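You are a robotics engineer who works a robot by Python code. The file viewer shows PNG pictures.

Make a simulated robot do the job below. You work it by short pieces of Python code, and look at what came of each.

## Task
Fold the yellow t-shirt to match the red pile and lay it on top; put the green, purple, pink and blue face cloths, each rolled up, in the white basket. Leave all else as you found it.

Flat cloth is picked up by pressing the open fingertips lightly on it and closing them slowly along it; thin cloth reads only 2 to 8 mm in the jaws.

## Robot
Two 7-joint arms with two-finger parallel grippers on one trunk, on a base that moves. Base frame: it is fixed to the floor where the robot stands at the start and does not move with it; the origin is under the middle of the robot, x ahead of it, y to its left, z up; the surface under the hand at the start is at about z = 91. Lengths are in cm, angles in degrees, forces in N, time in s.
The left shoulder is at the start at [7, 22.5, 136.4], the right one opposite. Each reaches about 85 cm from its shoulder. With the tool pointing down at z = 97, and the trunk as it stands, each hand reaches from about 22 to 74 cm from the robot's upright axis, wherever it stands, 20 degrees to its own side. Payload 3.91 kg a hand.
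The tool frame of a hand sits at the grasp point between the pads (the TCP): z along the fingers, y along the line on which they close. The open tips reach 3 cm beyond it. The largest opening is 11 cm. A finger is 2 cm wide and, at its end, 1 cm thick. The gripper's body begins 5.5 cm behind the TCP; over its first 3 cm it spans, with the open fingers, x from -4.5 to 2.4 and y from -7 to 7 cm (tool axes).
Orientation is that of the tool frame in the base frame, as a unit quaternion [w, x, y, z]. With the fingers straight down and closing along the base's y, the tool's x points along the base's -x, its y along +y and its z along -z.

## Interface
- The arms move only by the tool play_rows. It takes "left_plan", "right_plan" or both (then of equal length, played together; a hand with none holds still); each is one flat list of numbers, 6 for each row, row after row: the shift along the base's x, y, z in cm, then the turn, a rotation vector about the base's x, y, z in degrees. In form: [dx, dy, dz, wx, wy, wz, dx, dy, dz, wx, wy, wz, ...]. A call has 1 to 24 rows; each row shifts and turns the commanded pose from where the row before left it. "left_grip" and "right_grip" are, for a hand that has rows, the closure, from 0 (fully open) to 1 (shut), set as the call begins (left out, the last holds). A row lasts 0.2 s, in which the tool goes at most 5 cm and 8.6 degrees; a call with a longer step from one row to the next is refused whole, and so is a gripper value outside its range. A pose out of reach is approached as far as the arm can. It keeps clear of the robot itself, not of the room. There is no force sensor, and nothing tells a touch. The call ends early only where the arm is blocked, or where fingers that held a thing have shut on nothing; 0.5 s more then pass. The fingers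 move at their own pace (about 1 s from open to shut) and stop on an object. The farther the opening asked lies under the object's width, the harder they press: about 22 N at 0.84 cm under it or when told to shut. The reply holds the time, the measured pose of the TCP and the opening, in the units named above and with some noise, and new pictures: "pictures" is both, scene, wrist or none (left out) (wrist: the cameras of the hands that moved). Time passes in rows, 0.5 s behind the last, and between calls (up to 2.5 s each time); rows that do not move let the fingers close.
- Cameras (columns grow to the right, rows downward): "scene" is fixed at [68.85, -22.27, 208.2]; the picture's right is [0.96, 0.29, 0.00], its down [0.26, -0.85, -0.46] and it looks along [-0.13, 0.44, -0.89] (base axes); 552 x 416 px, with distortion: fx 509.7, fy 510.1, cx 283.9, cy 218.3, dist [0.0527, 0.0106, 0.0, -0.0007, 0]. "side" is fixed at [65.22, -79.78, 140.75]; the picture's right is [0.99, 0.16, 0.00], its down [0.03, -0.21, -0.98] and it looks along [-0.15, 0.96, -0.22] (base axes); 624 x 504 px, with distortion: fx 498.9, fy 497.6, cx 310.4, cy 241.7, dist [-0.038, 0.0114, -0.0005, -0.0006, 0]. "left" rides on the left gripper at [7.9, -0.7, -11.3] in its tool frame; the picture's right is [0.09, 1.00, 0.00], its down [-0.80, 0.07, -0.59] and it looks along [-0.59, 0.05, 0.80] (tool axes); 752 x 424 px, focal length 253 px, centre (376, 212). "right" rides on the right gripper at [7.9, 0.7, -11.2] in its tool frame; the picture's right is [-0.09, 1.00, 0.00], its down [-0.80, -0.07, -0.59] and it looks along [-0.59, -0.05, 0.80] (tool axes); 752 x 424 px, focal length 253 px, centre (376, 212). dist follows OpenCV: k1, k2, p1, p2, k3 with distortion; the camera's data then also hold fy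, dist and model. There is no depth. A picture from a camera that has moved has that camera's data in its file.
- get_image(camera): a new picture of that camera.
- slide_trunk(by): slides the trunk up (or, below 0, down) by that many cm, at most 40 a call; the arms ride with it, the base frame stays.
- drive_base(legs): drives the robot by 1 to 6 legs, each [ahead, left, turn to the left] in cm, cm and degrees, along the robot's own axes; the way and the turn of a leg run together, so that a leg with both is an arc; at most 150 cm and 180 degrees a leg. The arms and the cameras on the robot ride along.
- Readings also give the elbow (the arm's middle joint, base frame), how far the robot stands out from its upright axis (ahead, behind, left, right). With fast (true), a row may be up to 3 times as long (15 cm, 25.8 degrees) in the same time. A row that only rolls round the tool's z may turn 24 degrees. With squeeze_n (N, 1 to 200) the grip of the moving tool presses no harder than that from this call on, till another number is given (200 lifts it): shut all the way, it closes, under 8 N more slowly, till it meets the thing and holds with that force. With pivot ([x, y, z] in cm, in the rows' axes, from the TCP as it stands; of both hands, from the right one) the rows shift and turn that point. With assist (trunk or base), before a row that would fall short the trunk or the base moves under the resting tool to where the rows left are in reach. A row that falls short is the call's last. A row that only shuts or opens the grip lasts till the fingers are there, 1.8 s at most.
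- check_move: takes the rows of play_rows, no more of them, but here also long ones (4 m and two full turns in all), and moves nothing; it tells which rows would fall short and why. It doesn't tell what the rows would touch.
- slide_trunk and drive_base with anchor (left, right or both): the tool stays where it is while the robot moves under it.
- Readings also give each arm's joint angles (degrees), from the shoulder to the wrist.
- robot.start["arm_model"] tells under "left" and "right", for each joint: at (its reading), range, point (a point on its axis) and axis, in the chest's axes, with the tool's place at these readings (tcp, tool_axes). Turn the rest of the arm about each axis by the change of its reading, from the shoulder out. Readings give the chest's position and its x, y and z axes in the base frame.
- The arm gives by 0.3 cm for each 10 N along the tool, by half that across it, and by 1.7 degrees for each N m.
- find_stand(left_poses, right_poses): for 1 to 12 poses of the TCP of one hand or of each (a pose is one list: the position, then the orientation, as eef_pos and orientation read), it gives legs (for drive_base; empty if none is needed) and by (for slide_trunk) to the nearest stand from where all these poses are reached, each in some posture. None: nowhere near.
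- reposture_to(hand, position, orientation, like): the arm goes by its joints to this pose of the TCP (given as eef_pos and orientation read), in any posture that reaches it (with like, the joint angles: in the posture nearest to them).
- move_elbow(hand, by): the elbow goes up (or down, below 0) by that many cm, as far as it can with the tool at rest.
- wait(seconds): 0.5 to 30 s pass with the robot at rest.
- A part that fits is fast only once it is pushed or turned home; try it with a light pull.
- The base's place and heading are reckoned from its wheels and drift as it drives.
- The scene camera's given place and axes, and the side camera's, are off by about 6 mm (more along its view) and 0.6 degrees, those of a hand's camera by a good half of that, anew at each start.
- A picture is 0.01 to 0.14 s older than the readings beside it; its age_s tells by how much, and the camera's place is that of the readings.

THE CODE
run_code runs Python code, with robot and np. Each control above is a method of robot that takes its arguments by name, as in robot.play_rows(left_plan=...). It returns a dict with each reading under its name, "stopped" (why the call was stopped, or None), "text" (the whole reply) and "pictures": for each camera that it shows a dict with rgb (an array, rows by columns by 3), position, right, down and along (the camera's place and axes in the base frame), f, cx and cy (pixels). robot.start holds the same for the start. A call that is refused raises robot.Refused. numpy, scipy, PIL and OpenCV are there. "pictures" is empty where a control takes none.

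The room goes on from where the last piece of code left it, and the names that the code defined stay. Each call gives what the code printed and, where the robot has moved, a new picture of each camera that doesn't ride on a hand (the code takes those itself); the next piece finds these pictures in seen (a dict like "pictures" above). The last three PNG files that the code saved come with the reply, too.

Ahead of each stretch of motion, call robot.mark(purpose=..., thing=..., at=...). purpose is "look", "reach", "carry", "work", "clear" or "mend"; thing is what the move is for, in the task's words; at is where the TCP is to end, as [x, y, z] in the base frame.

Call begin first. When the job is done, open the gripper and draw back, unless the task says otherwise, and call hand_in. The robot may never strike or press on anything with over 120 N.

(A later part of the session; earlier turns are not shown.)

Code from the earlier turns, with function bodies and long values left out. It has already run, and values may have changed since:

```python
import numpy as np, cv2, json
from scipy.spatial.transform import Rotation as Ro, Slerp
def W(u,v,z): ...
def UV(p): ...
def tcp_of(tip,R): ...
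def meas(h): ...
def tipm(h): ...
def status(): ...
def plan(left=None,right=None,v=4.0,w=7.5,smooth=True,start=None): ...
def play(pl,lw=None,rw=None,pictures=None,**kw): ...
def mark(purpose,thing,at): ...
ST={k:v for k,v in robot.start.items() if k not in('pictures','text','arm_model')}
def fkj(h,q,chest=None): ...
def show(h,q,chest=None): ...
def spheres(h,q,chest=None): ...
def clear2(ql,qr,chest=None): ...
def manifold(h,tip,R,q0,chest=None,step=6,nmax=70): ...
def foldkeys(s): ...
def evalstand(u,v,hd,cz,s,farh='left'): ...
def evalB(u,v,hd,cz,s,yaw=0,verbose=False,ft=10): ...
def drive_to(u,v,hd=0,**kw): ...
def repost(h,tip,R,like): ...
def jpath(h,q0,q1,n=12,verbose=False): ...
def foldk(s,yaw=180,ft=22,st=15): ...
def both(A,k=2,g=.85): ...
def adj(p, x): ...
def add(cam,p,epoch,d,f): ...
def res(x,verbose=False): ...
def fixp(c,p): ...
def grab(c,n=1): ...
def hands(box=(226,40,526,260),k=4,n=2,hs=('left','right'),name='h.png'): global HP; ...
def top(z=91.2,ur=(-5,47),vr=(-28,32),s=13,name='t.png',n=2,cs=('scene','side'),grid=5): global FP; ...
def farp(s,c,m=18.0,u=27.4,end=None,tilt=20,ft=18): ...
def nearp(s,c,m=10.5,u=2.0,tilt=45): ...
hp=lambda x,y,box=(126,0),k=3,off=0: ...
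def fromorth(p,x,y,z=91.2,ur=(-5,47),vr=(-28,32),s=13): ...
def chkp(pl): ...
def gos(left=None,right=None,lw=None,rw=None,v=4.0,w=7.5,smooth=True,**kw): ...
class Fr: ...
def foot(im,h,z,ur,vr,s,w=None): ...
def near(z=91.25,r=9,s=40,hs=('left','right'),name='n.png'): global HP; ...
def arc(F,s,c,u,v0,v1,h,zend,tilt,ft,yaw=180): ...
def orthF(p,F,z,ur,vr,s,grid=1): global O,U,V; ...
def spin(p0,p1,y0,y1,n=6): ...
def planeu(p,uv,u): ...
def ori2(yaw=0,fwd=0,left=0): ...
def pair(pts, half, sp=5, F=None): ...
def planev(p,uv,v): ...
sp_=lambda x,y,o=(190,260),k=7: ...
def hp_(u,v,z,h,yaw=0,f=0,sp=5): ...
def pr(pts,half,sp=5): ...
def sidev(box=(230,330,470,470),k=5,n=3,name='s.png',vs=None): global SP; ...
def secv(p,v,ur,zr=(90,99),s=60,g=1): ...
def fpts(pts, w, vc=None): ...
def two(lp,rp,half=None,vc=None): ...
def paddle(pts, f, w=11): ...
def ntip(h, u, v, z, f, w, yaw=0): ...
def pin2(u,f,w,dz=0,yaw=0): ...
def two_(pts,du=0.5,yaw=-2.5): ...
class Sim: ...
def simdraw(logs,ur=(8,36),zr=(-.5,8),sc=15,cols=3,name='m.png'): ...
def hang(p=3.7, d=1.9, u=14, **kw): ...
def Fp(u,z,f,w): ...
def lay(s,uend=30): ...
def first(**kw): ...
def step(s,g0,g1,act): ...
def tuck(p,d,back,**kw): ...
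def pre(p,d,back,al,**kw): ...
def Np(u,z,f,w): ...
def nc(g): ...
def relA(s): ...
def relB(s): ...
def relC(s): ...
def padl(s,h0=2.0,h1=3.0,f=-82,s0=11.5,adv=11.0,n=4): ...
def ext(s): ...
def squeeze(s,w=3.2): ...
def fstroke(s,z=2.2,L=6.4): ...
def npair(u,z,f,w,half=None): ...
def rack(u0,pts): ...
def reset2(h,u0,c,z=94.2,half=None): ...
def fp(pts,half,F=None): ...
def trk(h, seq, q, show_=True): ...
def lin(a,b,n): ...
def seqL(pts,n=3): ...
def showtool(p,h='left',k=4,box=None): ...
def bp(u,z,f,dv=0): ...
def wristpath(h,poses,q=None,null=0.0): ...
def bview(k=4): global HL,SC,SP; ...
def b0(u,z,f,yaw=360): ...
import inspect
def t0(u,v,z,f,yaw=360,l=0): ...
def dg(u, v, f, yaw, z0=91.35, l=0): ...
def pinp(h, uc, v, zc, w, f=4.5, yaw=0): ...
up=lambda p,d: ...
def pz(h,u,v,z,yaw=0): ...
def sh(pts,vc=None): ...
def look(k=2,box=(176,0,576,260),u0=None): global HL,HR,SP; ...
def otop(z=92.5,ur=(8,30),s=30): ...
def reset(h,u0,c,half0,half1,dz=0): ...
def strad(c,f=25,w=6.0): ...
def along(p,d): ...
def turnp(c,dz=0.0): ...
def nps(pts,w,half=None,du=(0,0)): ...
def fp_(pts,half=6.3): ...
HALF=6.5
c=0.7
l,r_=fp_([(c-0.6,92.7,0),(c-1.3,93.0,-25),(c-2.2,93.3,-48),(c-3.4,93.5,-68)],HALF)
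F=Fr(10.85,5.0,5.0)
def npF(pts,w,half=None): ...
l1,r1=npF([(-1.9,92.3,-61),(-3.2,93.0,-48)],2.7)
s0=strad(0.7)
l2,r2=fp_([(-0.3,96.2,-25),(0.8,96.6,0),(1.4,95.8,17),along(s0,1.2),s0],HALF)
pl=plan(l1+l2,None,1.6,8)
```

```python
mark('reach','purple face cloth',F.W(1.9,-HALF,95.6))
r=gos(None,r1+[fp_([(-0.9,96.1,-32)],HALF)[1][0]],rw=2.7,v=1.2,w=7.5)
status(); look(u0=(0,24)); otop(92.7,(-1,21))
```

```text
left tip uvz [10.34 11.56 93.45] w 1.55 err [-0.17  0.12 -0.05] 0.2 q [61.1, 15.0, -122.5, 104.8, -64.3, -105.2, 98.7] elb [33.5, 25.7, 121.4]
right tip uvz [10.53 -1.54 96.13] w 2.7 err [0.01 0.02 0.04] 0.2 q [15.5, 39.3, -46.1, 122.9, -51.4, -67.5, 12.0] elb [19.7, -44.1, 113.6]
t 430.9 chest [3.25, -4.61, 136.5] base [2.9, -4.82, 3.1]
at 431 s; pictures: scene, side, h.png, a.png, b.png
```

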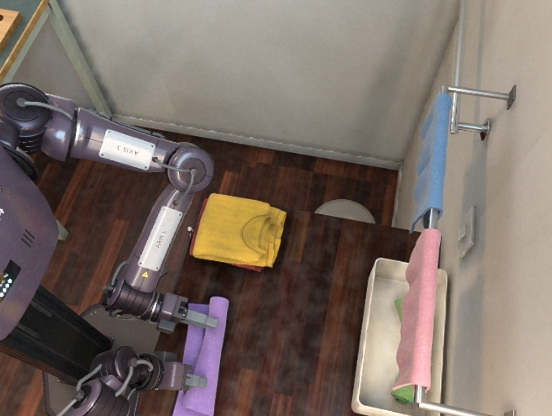

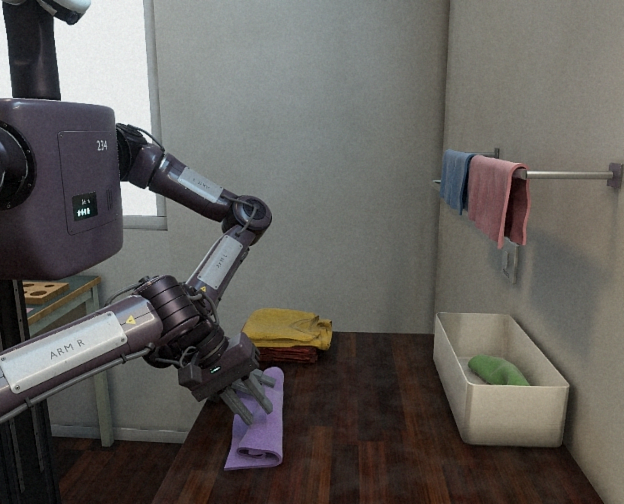

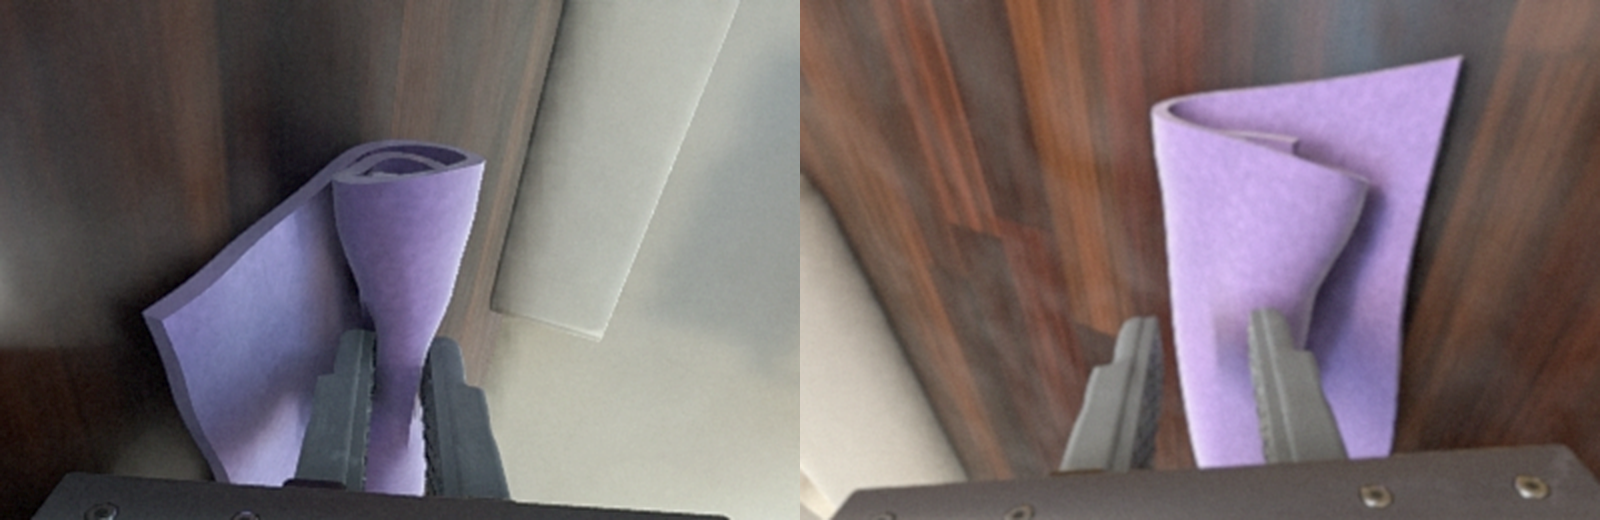

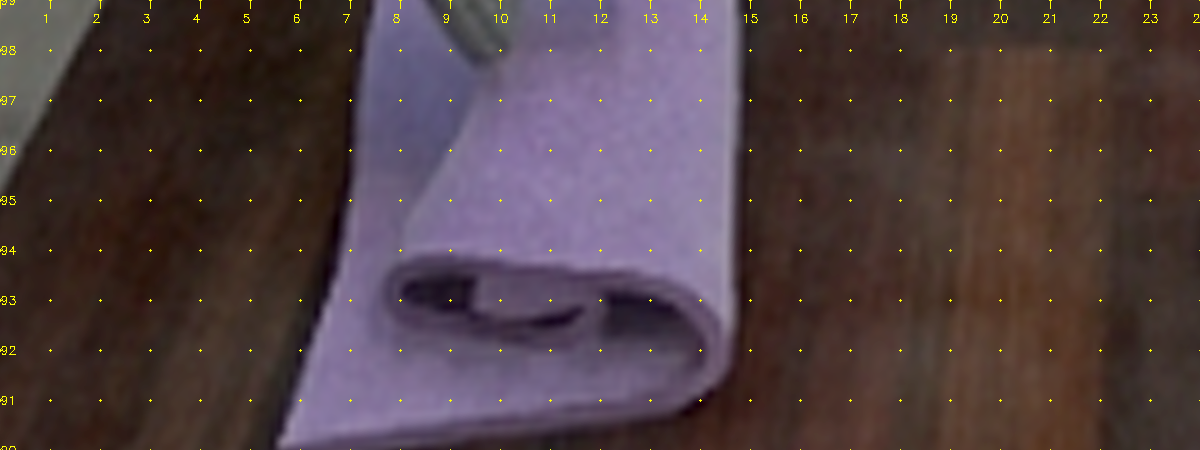

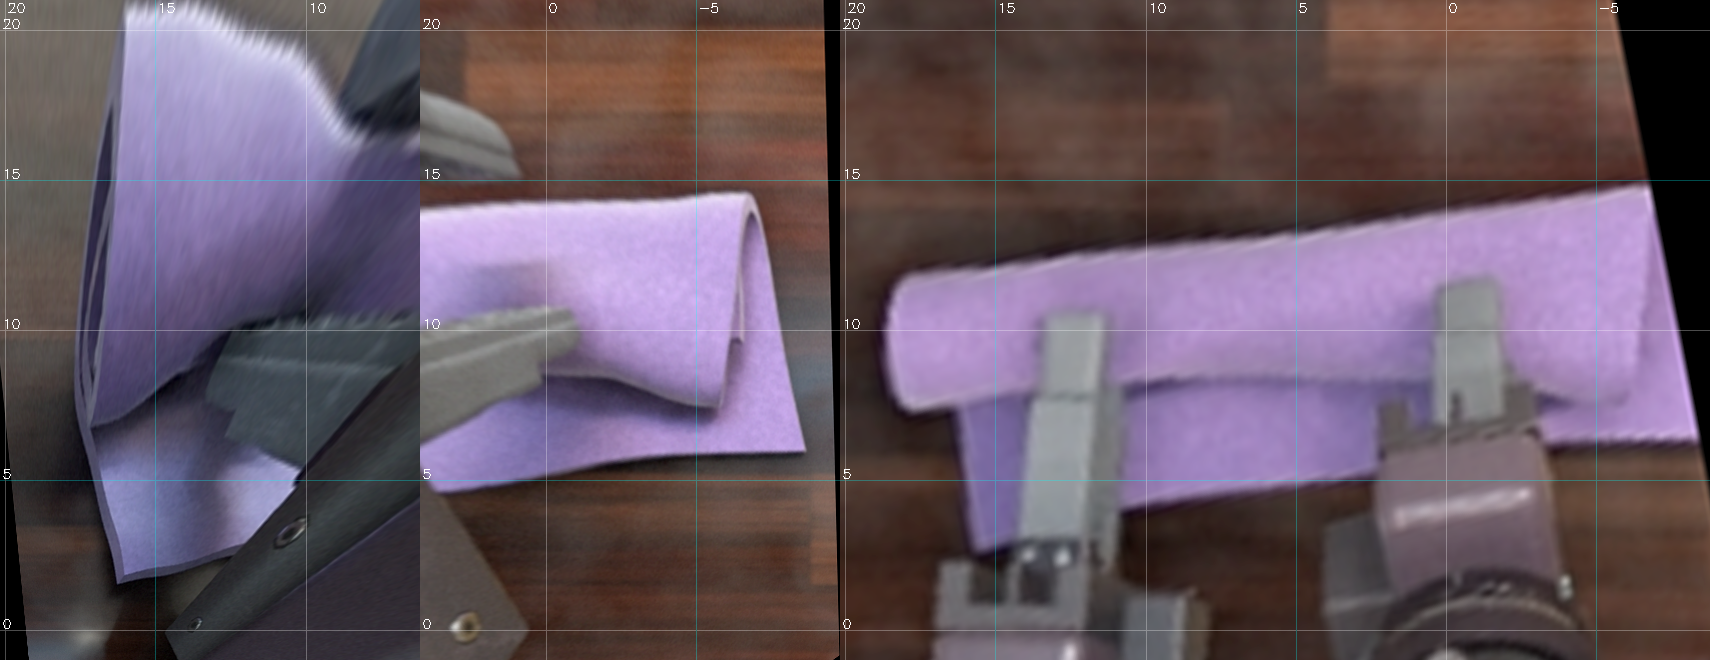

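```python
vR=-2.0
pr_=[hp_(11.0,vR+0.2,96.4,'right',5,-18),hp_(11.3,vR,95.0,'right',5,-4),hp_(11.3,vR,91.95,'right',5,2)]
rest=[hp_(12.6,vR,91.95,'right',5,2),hp_(12.2,vR,92.5,'right',5,25)]
print(chkp(plan(None,pr_+rest,1.6,7)))
r=gos(None,pr_,rw=7.4,v=1.6,w=7)
status(); look(u0=(0,24))
```

```text
True
left tip uvz [10.34 11.59 93.44] w 1.55 err [-0.17  0.14 -0.06] 0.2 q [60.9, 15.2, -122.4, 105.0, -64.3, -105.5, 98.5] elb [33.5, 25.8, 121.3]
right tip uvz [11.29 -1.91 91.95] w 7.4 err [-0.02  0.08  0.  ] 0.1 q [78.8, 29.0, -104.1, 94.9, -67.9, -7.2, 58.3] elb [38.2, -38.1, 130.7]
t 434.5 chest [3.38, -4.57, 136.47] base [2.9, -4.81, 3.1]
at 434 s; pictures: scene, side, h.png, a.png
```

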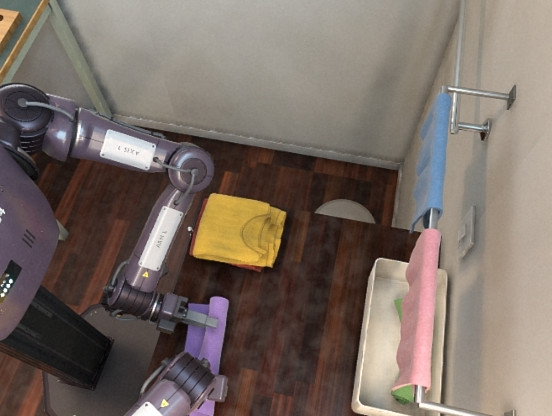

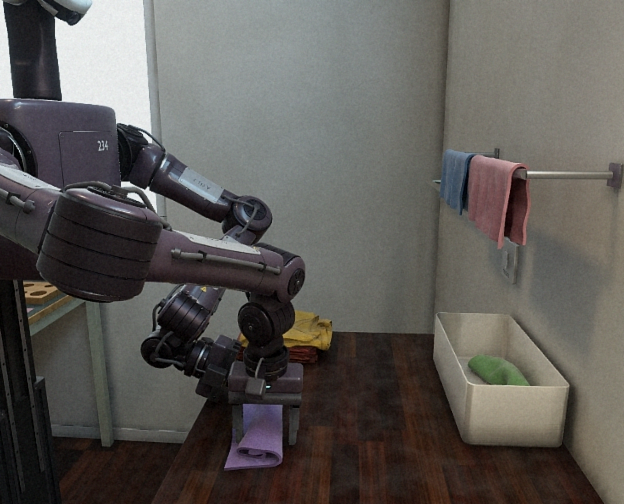

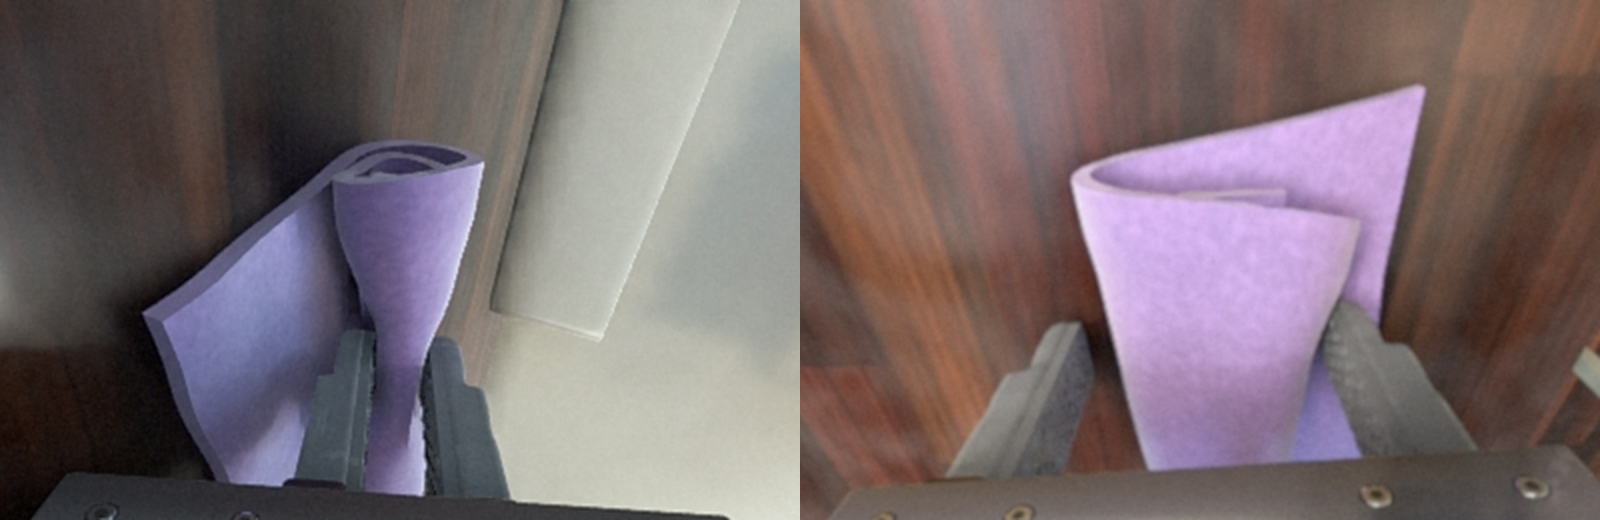

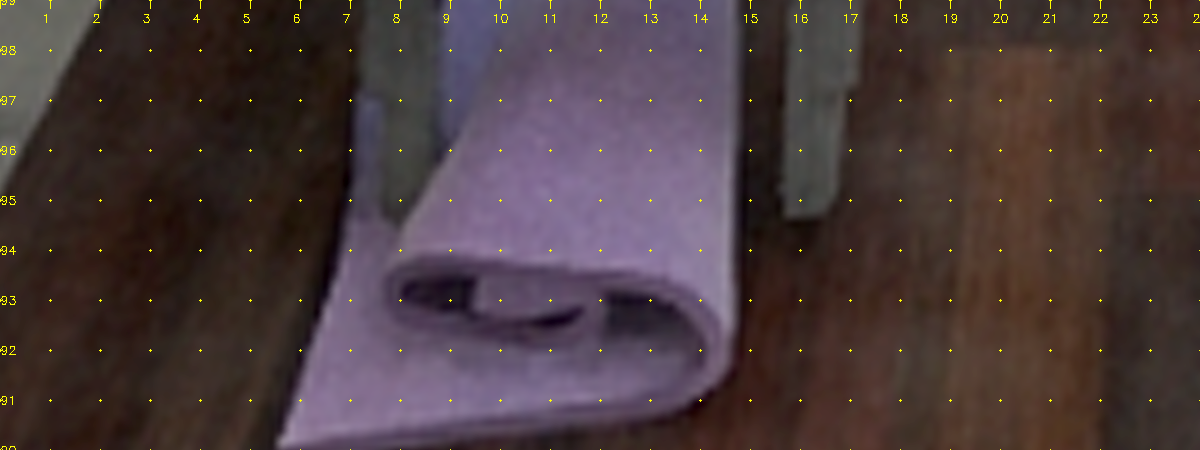

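```python
mark('work','purple face cloth',W(11.8,vR,95))
r=gos(None,[hp_(11.8,vR,91.9,'right',5,2)],rw=3.6,v=0.2)
status(); look(u0=(0,24))
```

```text
left tip uvz [10.35 11.59 93.44] w 1.55 err [-0.16  0.14 -0.06] 0.2 q [60.9, 15.1, -122.4, 104.9, -64.3, -105.4, 98.5] elb [33.5, 25.8, 121.3]
right tip uvz [11.78 -1.94 91.95] w 3.62 err [-0.03  0.07  0.05] 0.3 q [78.9, 28.3, -104.1, 93.6, -68.2, -6.9, 58.0] elb [38.3, -37.8, 130.8]
t 436.6 chest [3.37, -4.57, 136.47] base [2.9, -4.81, 3.1]
at 437 s; pictures: scene, side, h.png, a.png
```

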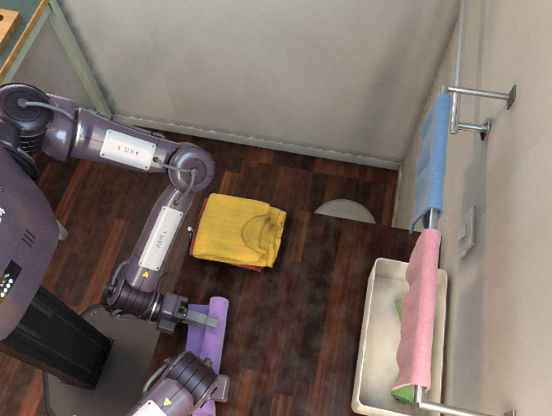

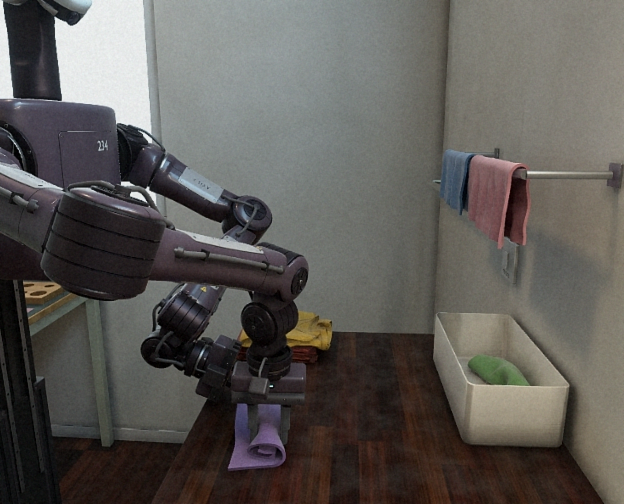

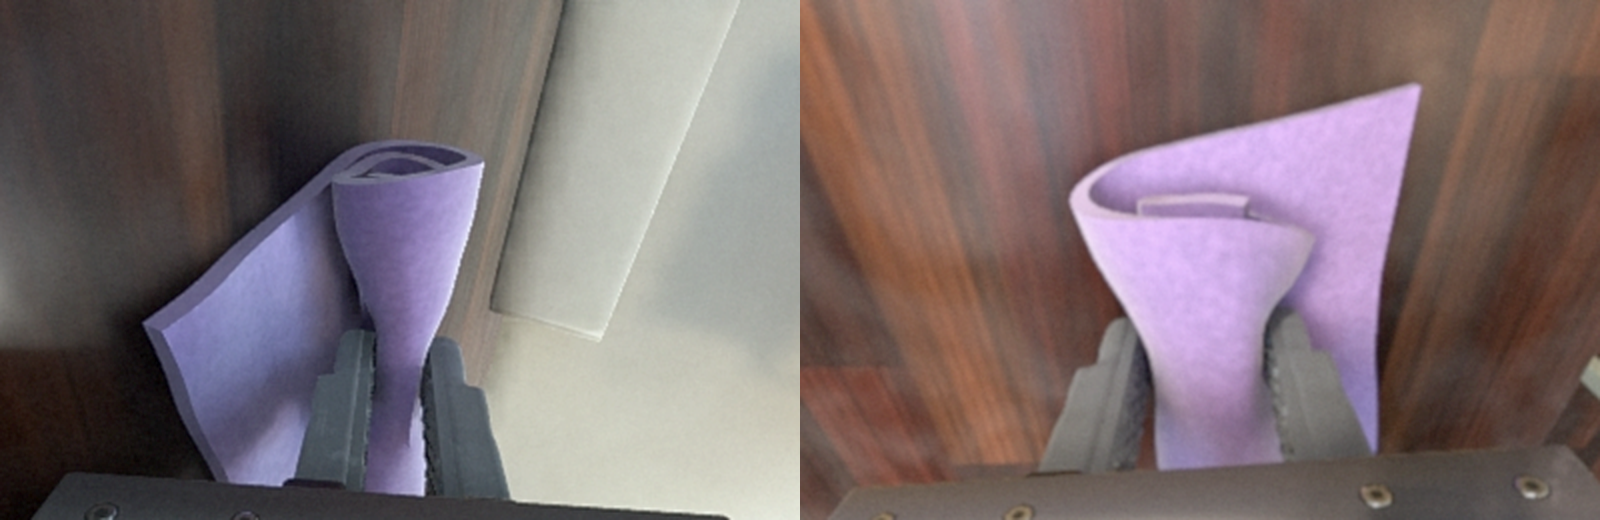

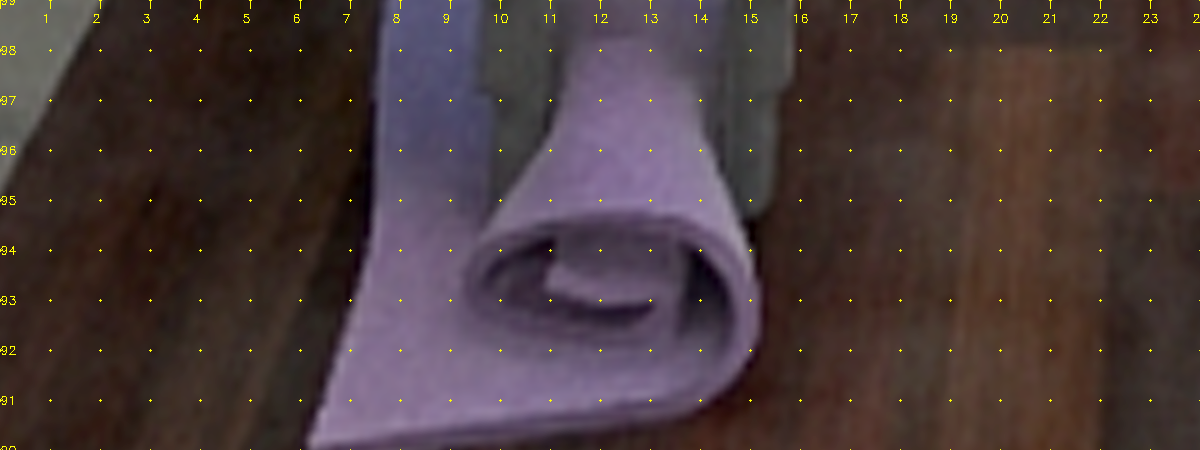

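```python
import os,sys; print(os.cpu_count())
try:
    import numba; print('numba')
except Exception as e: print(e)
import shutil; print(shutil.which('gcc'),shutil.which('cc'),shutil.which('clang'))
```

```text
al 0.7
boxes (s, g)
copy (s)
fric (s, st, vt, N, mu)
k 0
move (s, g, T, act=(0, 1), snap=True, lab='')
2
No module named 'numba'
None None None
at 437 s; pictures: none, as the robot has not moved
```

```python
import time
def start(D=12.2,p=4.0,d=1.4,**kw):
    s=hang(p,d,u=15,**kw); s.log=[]; w=.95
    u,z,_,_=s.g
    for g,T in (((u+2.7,z-.6,-3,w),.15),((u+8.0,z-5.8,-5,w),.25),((u+12,9,-20,w),.25)): s.move(g,T,snap=False)
    te=s.x[-1,0]; ue=te+D
    s.move((ue+1.3,5.6,-46,w),.25,snap=False); s.move((ue+1.7,4.3,-62,w),.2,lab='D%.1f'%D)
    s.move((ue+1.4,3.3,-60,w),.15,snap=False); s.move((ue,2.05,-54,w),.3,lab='tuck te %.1f'%s.x[-1,0])
    s.move(Np(ue-1.3,1.2,-46,2.0),.2,snap=False); s.move(Np(ue-2.0,1.8,-32,2.0),.25,snap=False); s.move((ue,5,-17,4),.2,snap=False); s.move(None,.3,lab='free')
    return s
def turning(s): return np.degrees(np.abs(s.ph.sum()))
t0_=time.time(); s=start(12.2); print(time.time()-t0_, ext(s), s.dt, s.n)
squeeze(s,3.0); fstroke(s,2.25,8.6); print(time.time()-t0_, ext(s),turning(s))
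s2=start(10.8); squeeze(s2,3.0); fstroke(s2,2.25,8.6); print(ext(s2),turning(s2))
simdraw(s.log+s2.log,ur=(8,36),cols=3,sc=18)
```

```text
4.582846403121948 (np.float64(26.914898944508547), np.float64(31.67530678543648), np.float64(2.691468298137279)) 0.00015 33
7.025579214096069 (np.float64(27.01668292517579), np.float64(31.232679914508825), np.float64(2.7828748085446913)) 360.4684823647053
(np.float64(25.569508323115905), np.float64(30.222195208908268), np.float64(2.68309663380785)) 360.0769139194185
at 437 s; pictures: m.png
```

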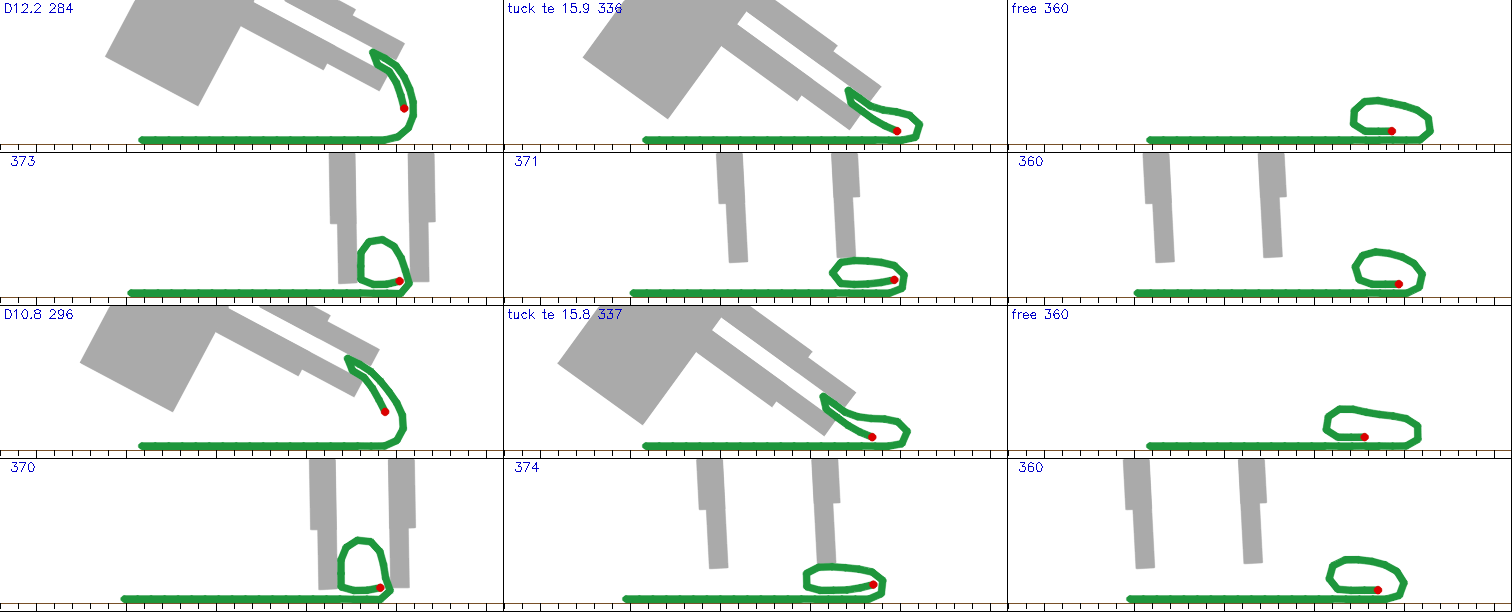

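```python
l1,_=npF([(-0.6,92.15,-66),(-0.9,92.15,-64),(-2.6,92.5,-58),(-3.9,93.9,-42)],4.6)
l2,_=fp_([(0.3,97.2,-22)],HALF)
mark('reach','purple face cloth',F.W(3,HALF,97))
pl=plan(l1+l2,None,1.3,7); print(len(pl['left']),chkp(pl))
r=play(pl,4.6,None)
status(); look(u0=(0,24)); otop(92.7,(-1,21))
```

```text
10 True
left tip uvz [10.52 11.56 97.22] w 4.64 err [-0.07  0.04  0.02] 0.2 q [-2.7, 3.6, -20.9, 118.0, -58.4, -94.1, -5.2] elb [9.0, 19.5, 106.5]
right tip uvz [11.79 -1.99 91.89] w 3.6 err [-0.01  0.03 -0.01] 0.3 q [78.9, 28.2, -104.1, 93.4, -68.1, -6.9, 57.8] elb [38.3, -37.7, 130.8]
t 440.5 chest [3.31, -4.58, 136.51] base [2.9, -4.81, 3.1]
at 441 s; pictures: scene, side, h.png, a.png, b.png
```

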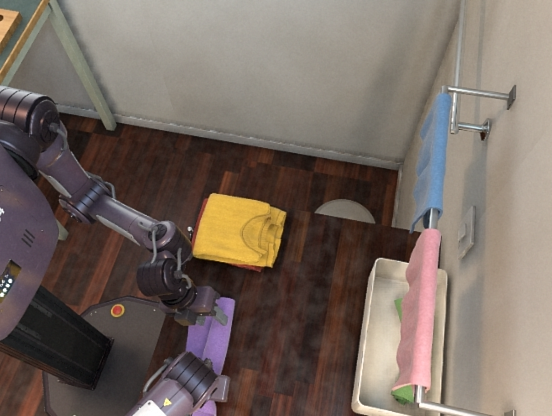

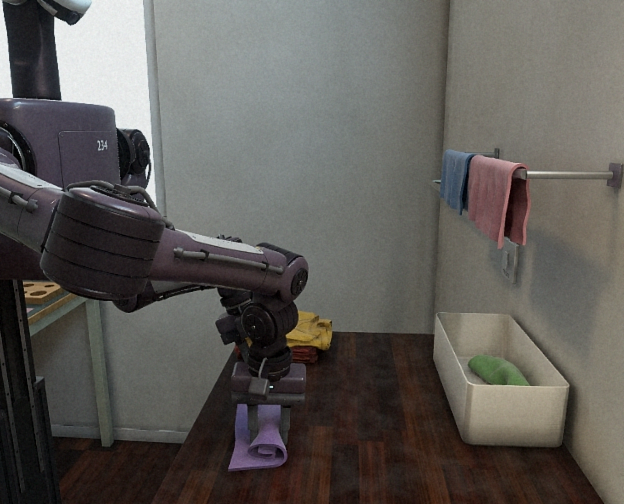

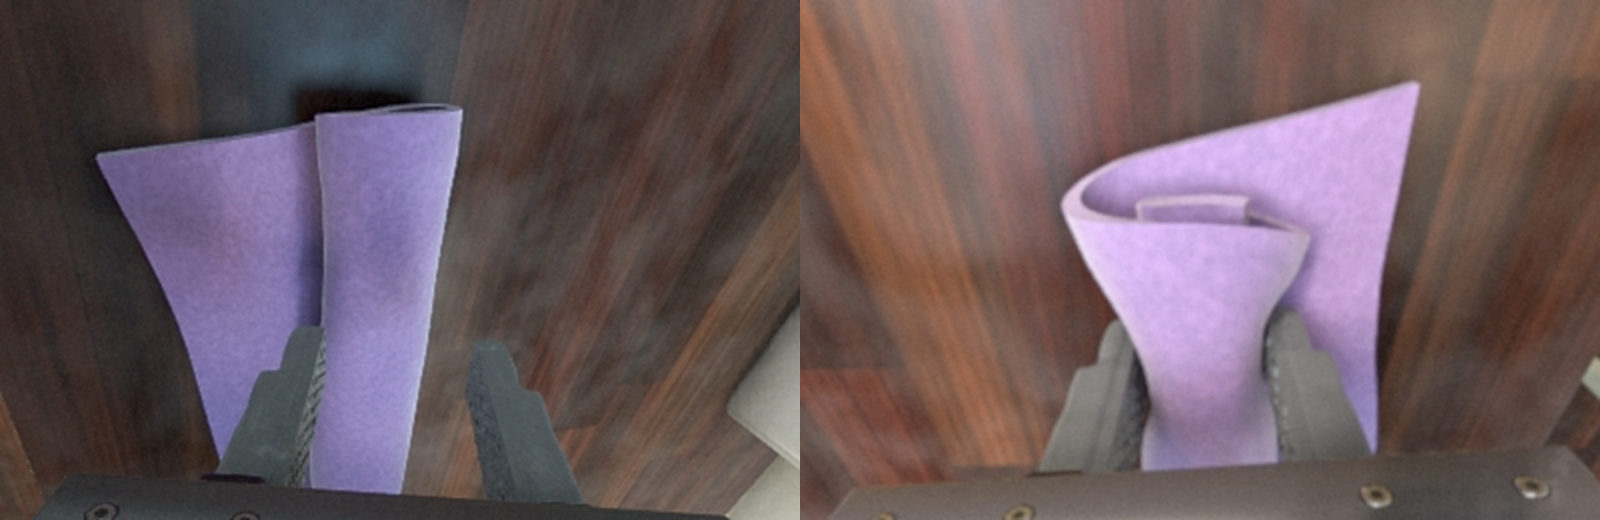

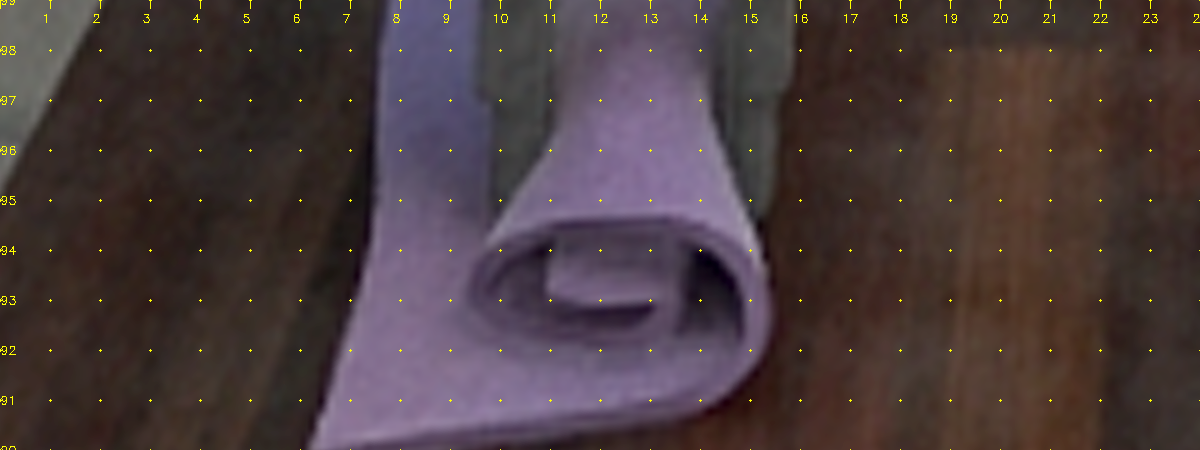

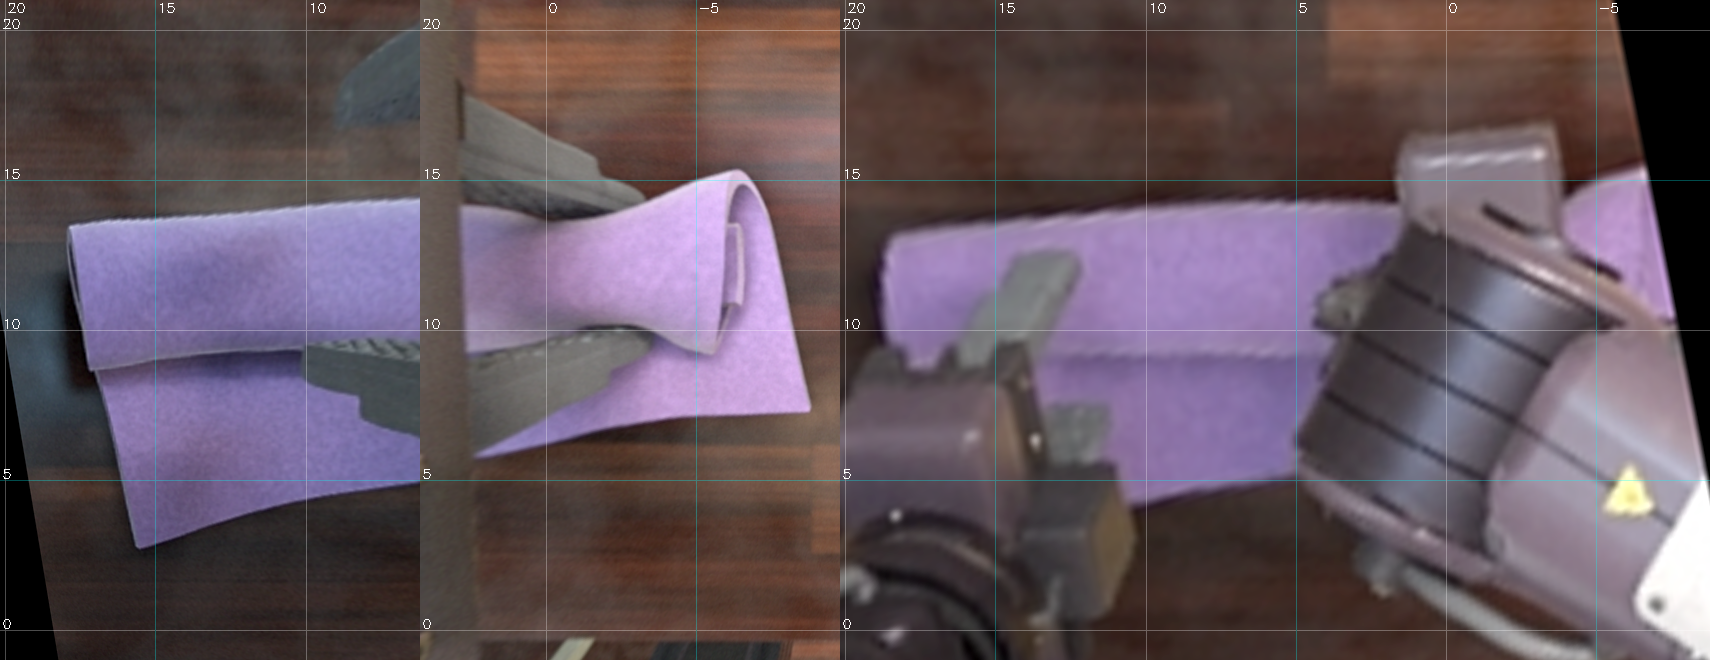

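```python
F=Fr(5.2,3.4,11.0)
mark('mend','purple face cloth',F.W(2.5,0,95))
r=gos(None,[hp_(11.9,vR,92.6,'right',5,1),hp_(11.7,vR-0.3,96.3,'right',6,-2)],rw=5.4,v=1.6)
l,r_=pair([(2.6,0,96.0,-5)],8.2,5,F)
pl=plan(l,r_,1.6,6); print(chkp(pl))
r=play(pl,1.0,1.0)
status(); look(u0=(0,24)); otop(91.5,(-1,21))
```

```text
True
left tip uvz [ 6.11 12.1  95.91] w 1.04 err [-0.1   0.14 -0.09] 0.4 q [-9.7, -1.6, -22.2, 119.6, -15.5, -104.2, -41.7] elb [5.5, 16.5, 106.7]
right tip uvz [ 9.29 -4.13 95.99] w 1.04 err [-0.03  0.03 -0.01] 0.4 q [82.1, 38.6, -102.9, 110.6, -68.5, -13.9, 57.1] elb [36.2, -42.6, 132.7]
t 444.9 chest [3.25, -4.64, 136.52] base [2.9, -4.81, 3.1]
at 445 s; pictures: scene, side, h.png, a.png, b.png
```

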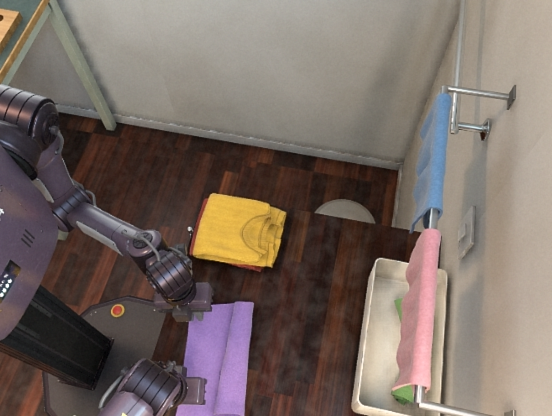

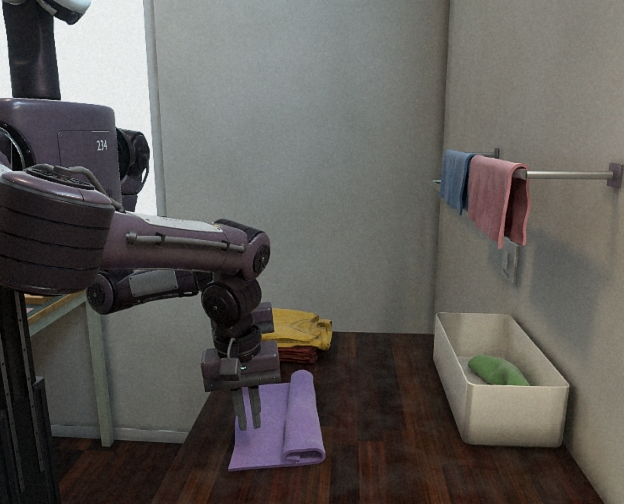

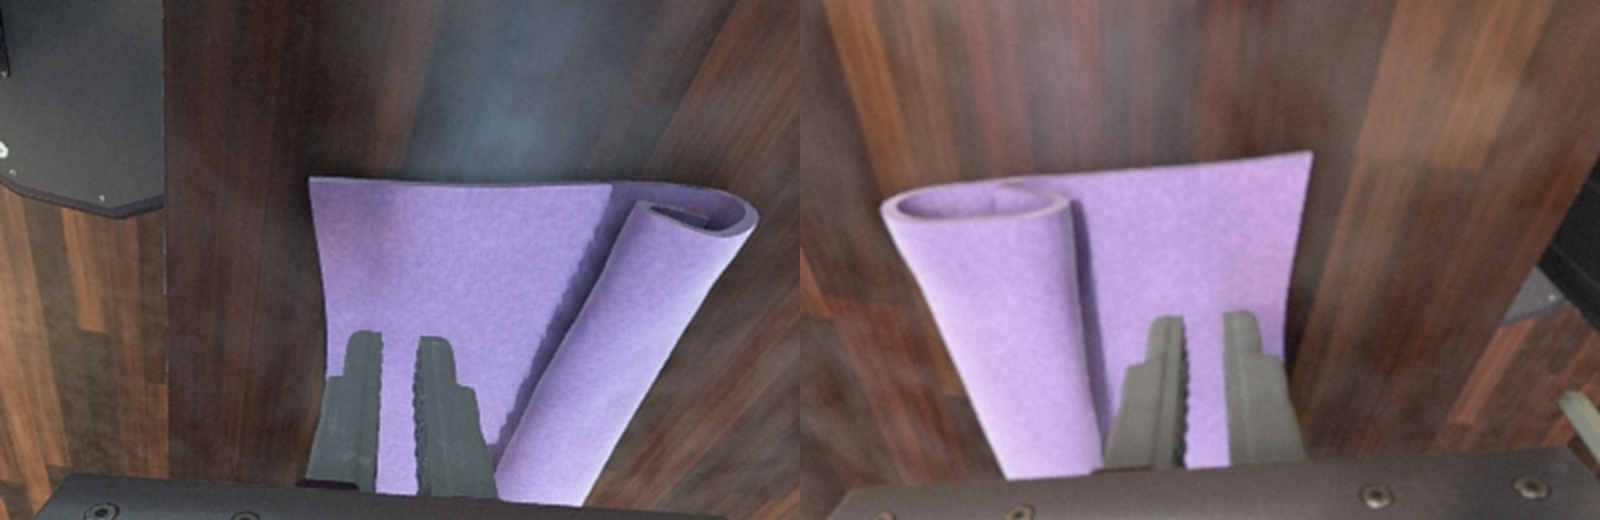

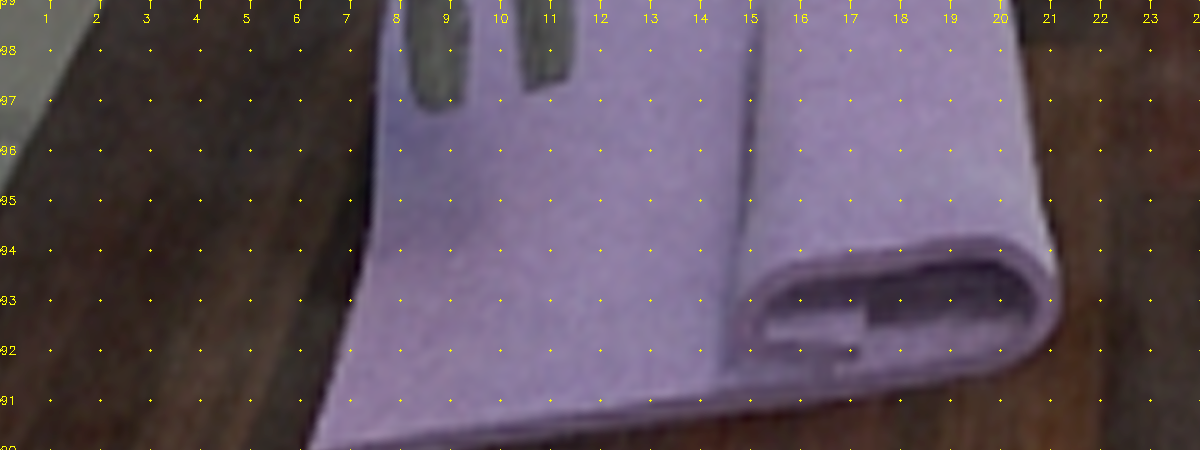

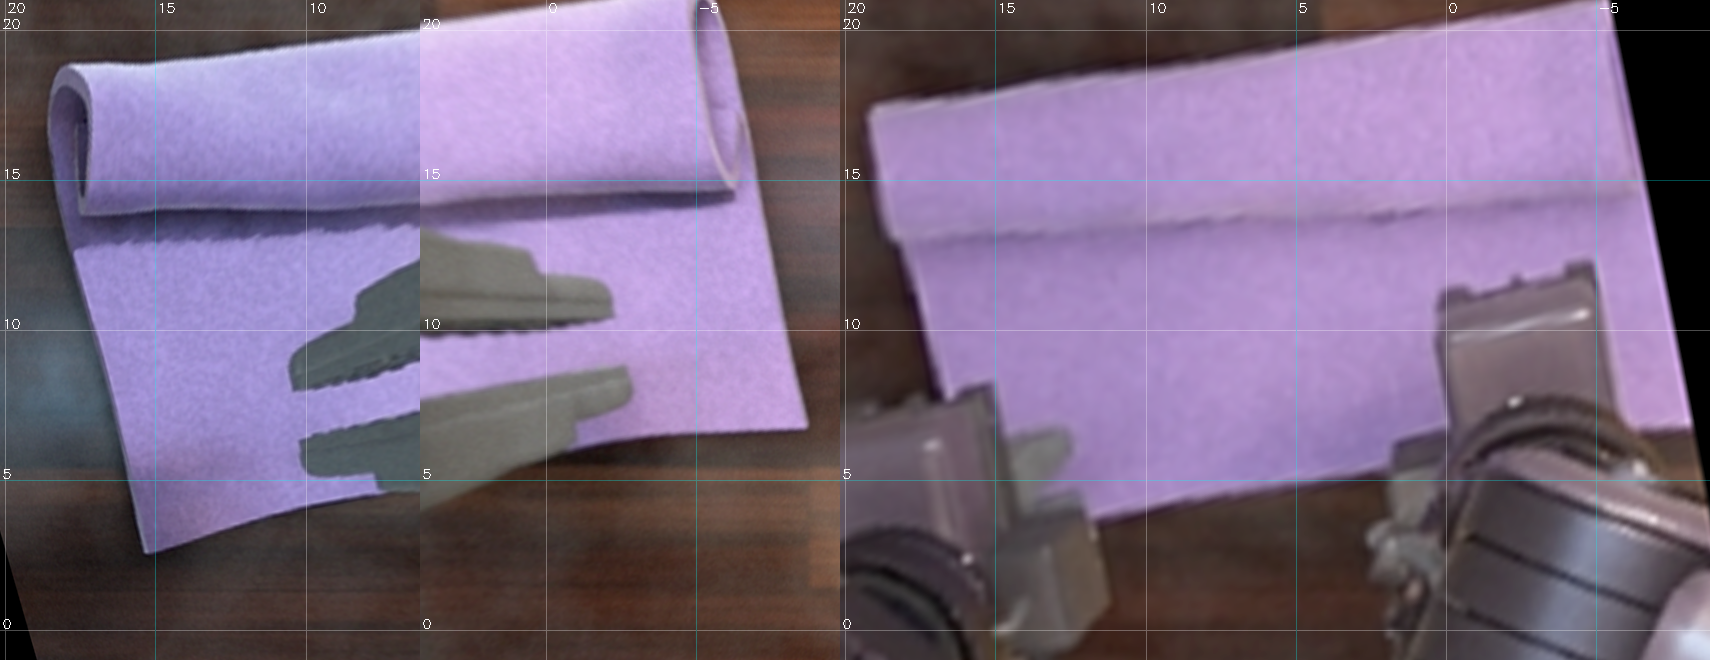

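```python
F=Fr(5.2,3.35,9.8)
def pinch_poses(F,z=(91.3,91.2),half=8.2,a=4.0):
    return (F.W(a,half,z[0]),F.Rz@ori2(270,-0.5,5)),(F.W(a,-half,z[1]),F.Rz@ori2(90,-0.5,-5))
L0,R0=pinch_poses(F)
SH=-4.5; VC=5.3
ll,lr=pair([(10.5,4.5,98,-3),(11.5,VC,105,-6),(13.5+SH,VC,111,-5)]+sh([(16.2,110.2,-3),(22,105,-5),(26.6,100,-20),(28.5,96.6,-46),(28.9,95.3,-62)]),8.45)
print(chkp(plan([up(L0,1.5),L0]+ll,[up(R0,1.5),R0]+lr,4,8.5)))
wristpath('left',[up(L0,1.5),L0]+ll,null=0.1)
```

```text
left hand would fall short: row 6, 7, 8 (row 6: joint 6 at its end (1 is at the shoulder); short by 3.5 cm and 1.0 degrees; another posture of the arm reaches the last pose; with assist the robot looks for a place from which the rows are in reach)
False
[ 7.8 12.1 92.8] [  -6.   -4.  -20.  110.   -7. -103.  -53.] 0.0 J5 [  0.8  17.2 112.6] top 117.4 front 4.9 elb [-25.  27. 107.]
[ 7.8 12.1 91.3] [  -6.   -2.  -22.  109.   -1. -101.  -56.] 0.0 J5 [  0.6  16.9 111.4] top 116.1 front 4.6 elb [-26.  28. 107.]
[10.5 13.  98. ] [   1.   -3.  -21.  113.    3. -110.  -70.] 0.0 J5 [  2.9  17.  116.8] top 121.8 front 7.4 elb [-22.  27. 107.]
[ 11.5  13.8 105. ] [   2.   -6.  -17.  121.   -7. -114.  -66.] 1.6 J5 [  2.4  18.7 121.3] top 126.4 front 7.3 elb [-21.  25. 107.]
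[  9.   13.8 111. ] [  -3.   -5.  -19.  132.   -7. -114.  -64.] 5.17 J5 [ -1.8  19.9 123.7] top 128.9 front 3.2 elb [-24.  26. 107.]
[ 11.7  13.8 110.2] [   2.   -8.  -16.  125.   -7. -114.  -66.] 5.18 J5 [  1.4  19.4 123.2] top 128.4 front 6.4 elb [-22.  25. 107.]
[ 17.5  13.8 105. ] [  13.  -10.  -12.  108.   -7. -114.  -68.] 1.2 J5 [  8.9  18.2 121.8] top 127.0 front 13.7 elb [-16.  24. 108.]
[ 22.1  13.8 100. ] [ 11.  -2. -17. 104.  -6. -94. -66.] 0.0 J5 [  8.5  18.7 117.5] top 122.5 front 13.1 elb [-17.  28. 107.]
[24.  13.8 96.6] [ 10.  25. -44. 106.  14. -61. -52.] 0.0 J5 [  2.3  20.  110.4] top 115.4 front 6.8 elb [-17.  41. 110.]
[24.4 13.8 95.3] [ 14.  30. -63. 100.  39. -42. -57.] 0.0 J5 [ -1.6  18.8 104.4] top 109.5 front 2.8 elb [-16.  43. 111.]
at 445 s; pictures: scene, side
```

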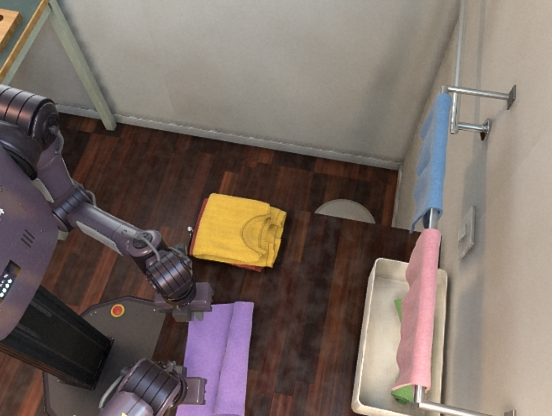

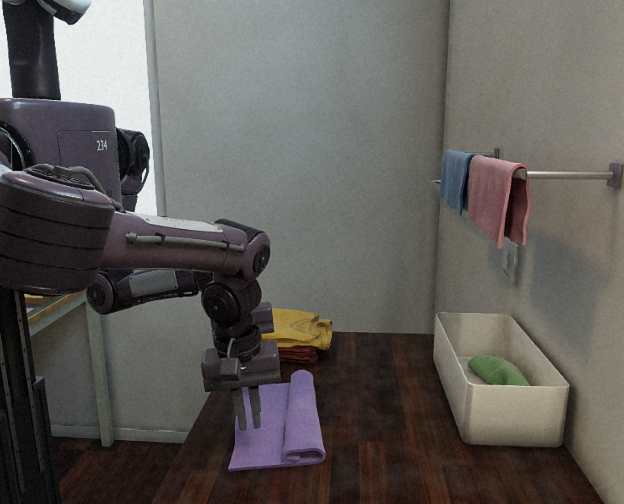

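```python
def selfmotion(h,pose,q,sg,n=40,st=6):
    P,R=tcp_of(*pose),pose[1]; q=np.array(q,float); out=[]; prev=None
    for k in range(n):
        p0,R0_,pts,ax=fkj(h,q); J=np.vstack([np.array([np.cross(ax[i],p0-pts[i]) for i in range(7)]).T/20,np.array(ax).T])
        nv=np.linalg.svd(J)[2][-1]
        if prev is None:
            if (fkj(h,q+nv)[2][3][2]-pts[3][2])*sg<0 : nv=-nv
            if abs(sg)==2: nv=nv*np.sign(nv[1])
        elif nv@prev<0: nv=-nv
        prev=nv; q=q+nv*st
        for _ in range(3):
            p0,R0_,pts,ax=fkj(h,q); J=np.vstack([np.array([np.cross(ax[i],p0-pts[i]) for i in range(7)]).T/20,np.array(ax).T])
            e=np.r_[(P-p0)/20,Ro.from_matrix(R@R0_.T).as_rotvec()]; q=q+np.degrees(np.linalg.pinv(J)@e)
        out.append((q.copy(),UV(pts[3])))
    return out
for q_,e_ in selfmotion('left',(tipm('left') if np.ndim(tipm('left'))==1 and False else F.W(2.6,8.2,96),meas('left')[1]),ST['left_joint angles'],2,40)[::3]: print(q_.round(0),e_.round(0))
```

```text
[  -8.   -0.  -24.  119.  -11. -104.  -45.] [-27.  28. 107.]
[  -6.    4.  -29.  119.    4. -104.  -52.] [-26.  31. 107.]
[  -3.    8.  -35.  118.   18. -105.  -60.] [-24.  33. 107.]
[   1.   12.  -40.  118.   33. -106.  -67.] [-22.  34. 107.]
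[   6.   15.  -47.  117.   47. -107.  -74.] [-20.  36. 108.]
[  12.   18.  -54.  115.   60. -110.  -81.] [-17.  37. 108.]
[  18.   21.  -61.  113.   73. -113.  -87.] [-14.  38. 110.]
[  26.   23.  -70.  112.   85. -118.  -91.] [-11.  39. 111.]
[  35.   24.  -79.  110.   95. -123.  -93.] [ -7.  40. 114.]
[  44.   25.  -90.  108.  105. -130.  -94.] [ -4.  40. 116.]
[  54.   24. -100.  106.  113. -136.  -93.] [ -1.  39. 120.]
[  63.   22. -111.  105.  121. -143.  -91.] [  1.  38. 123.]
[  72.   18. -122.  103.  129. -149.  -88.] [  3.  36. 126.]
[  79.   13. -132.  101.  137. -156.  -84.] [  5.  34. 130.]
at 445 s; pictures: none, as the robot has not moved
```

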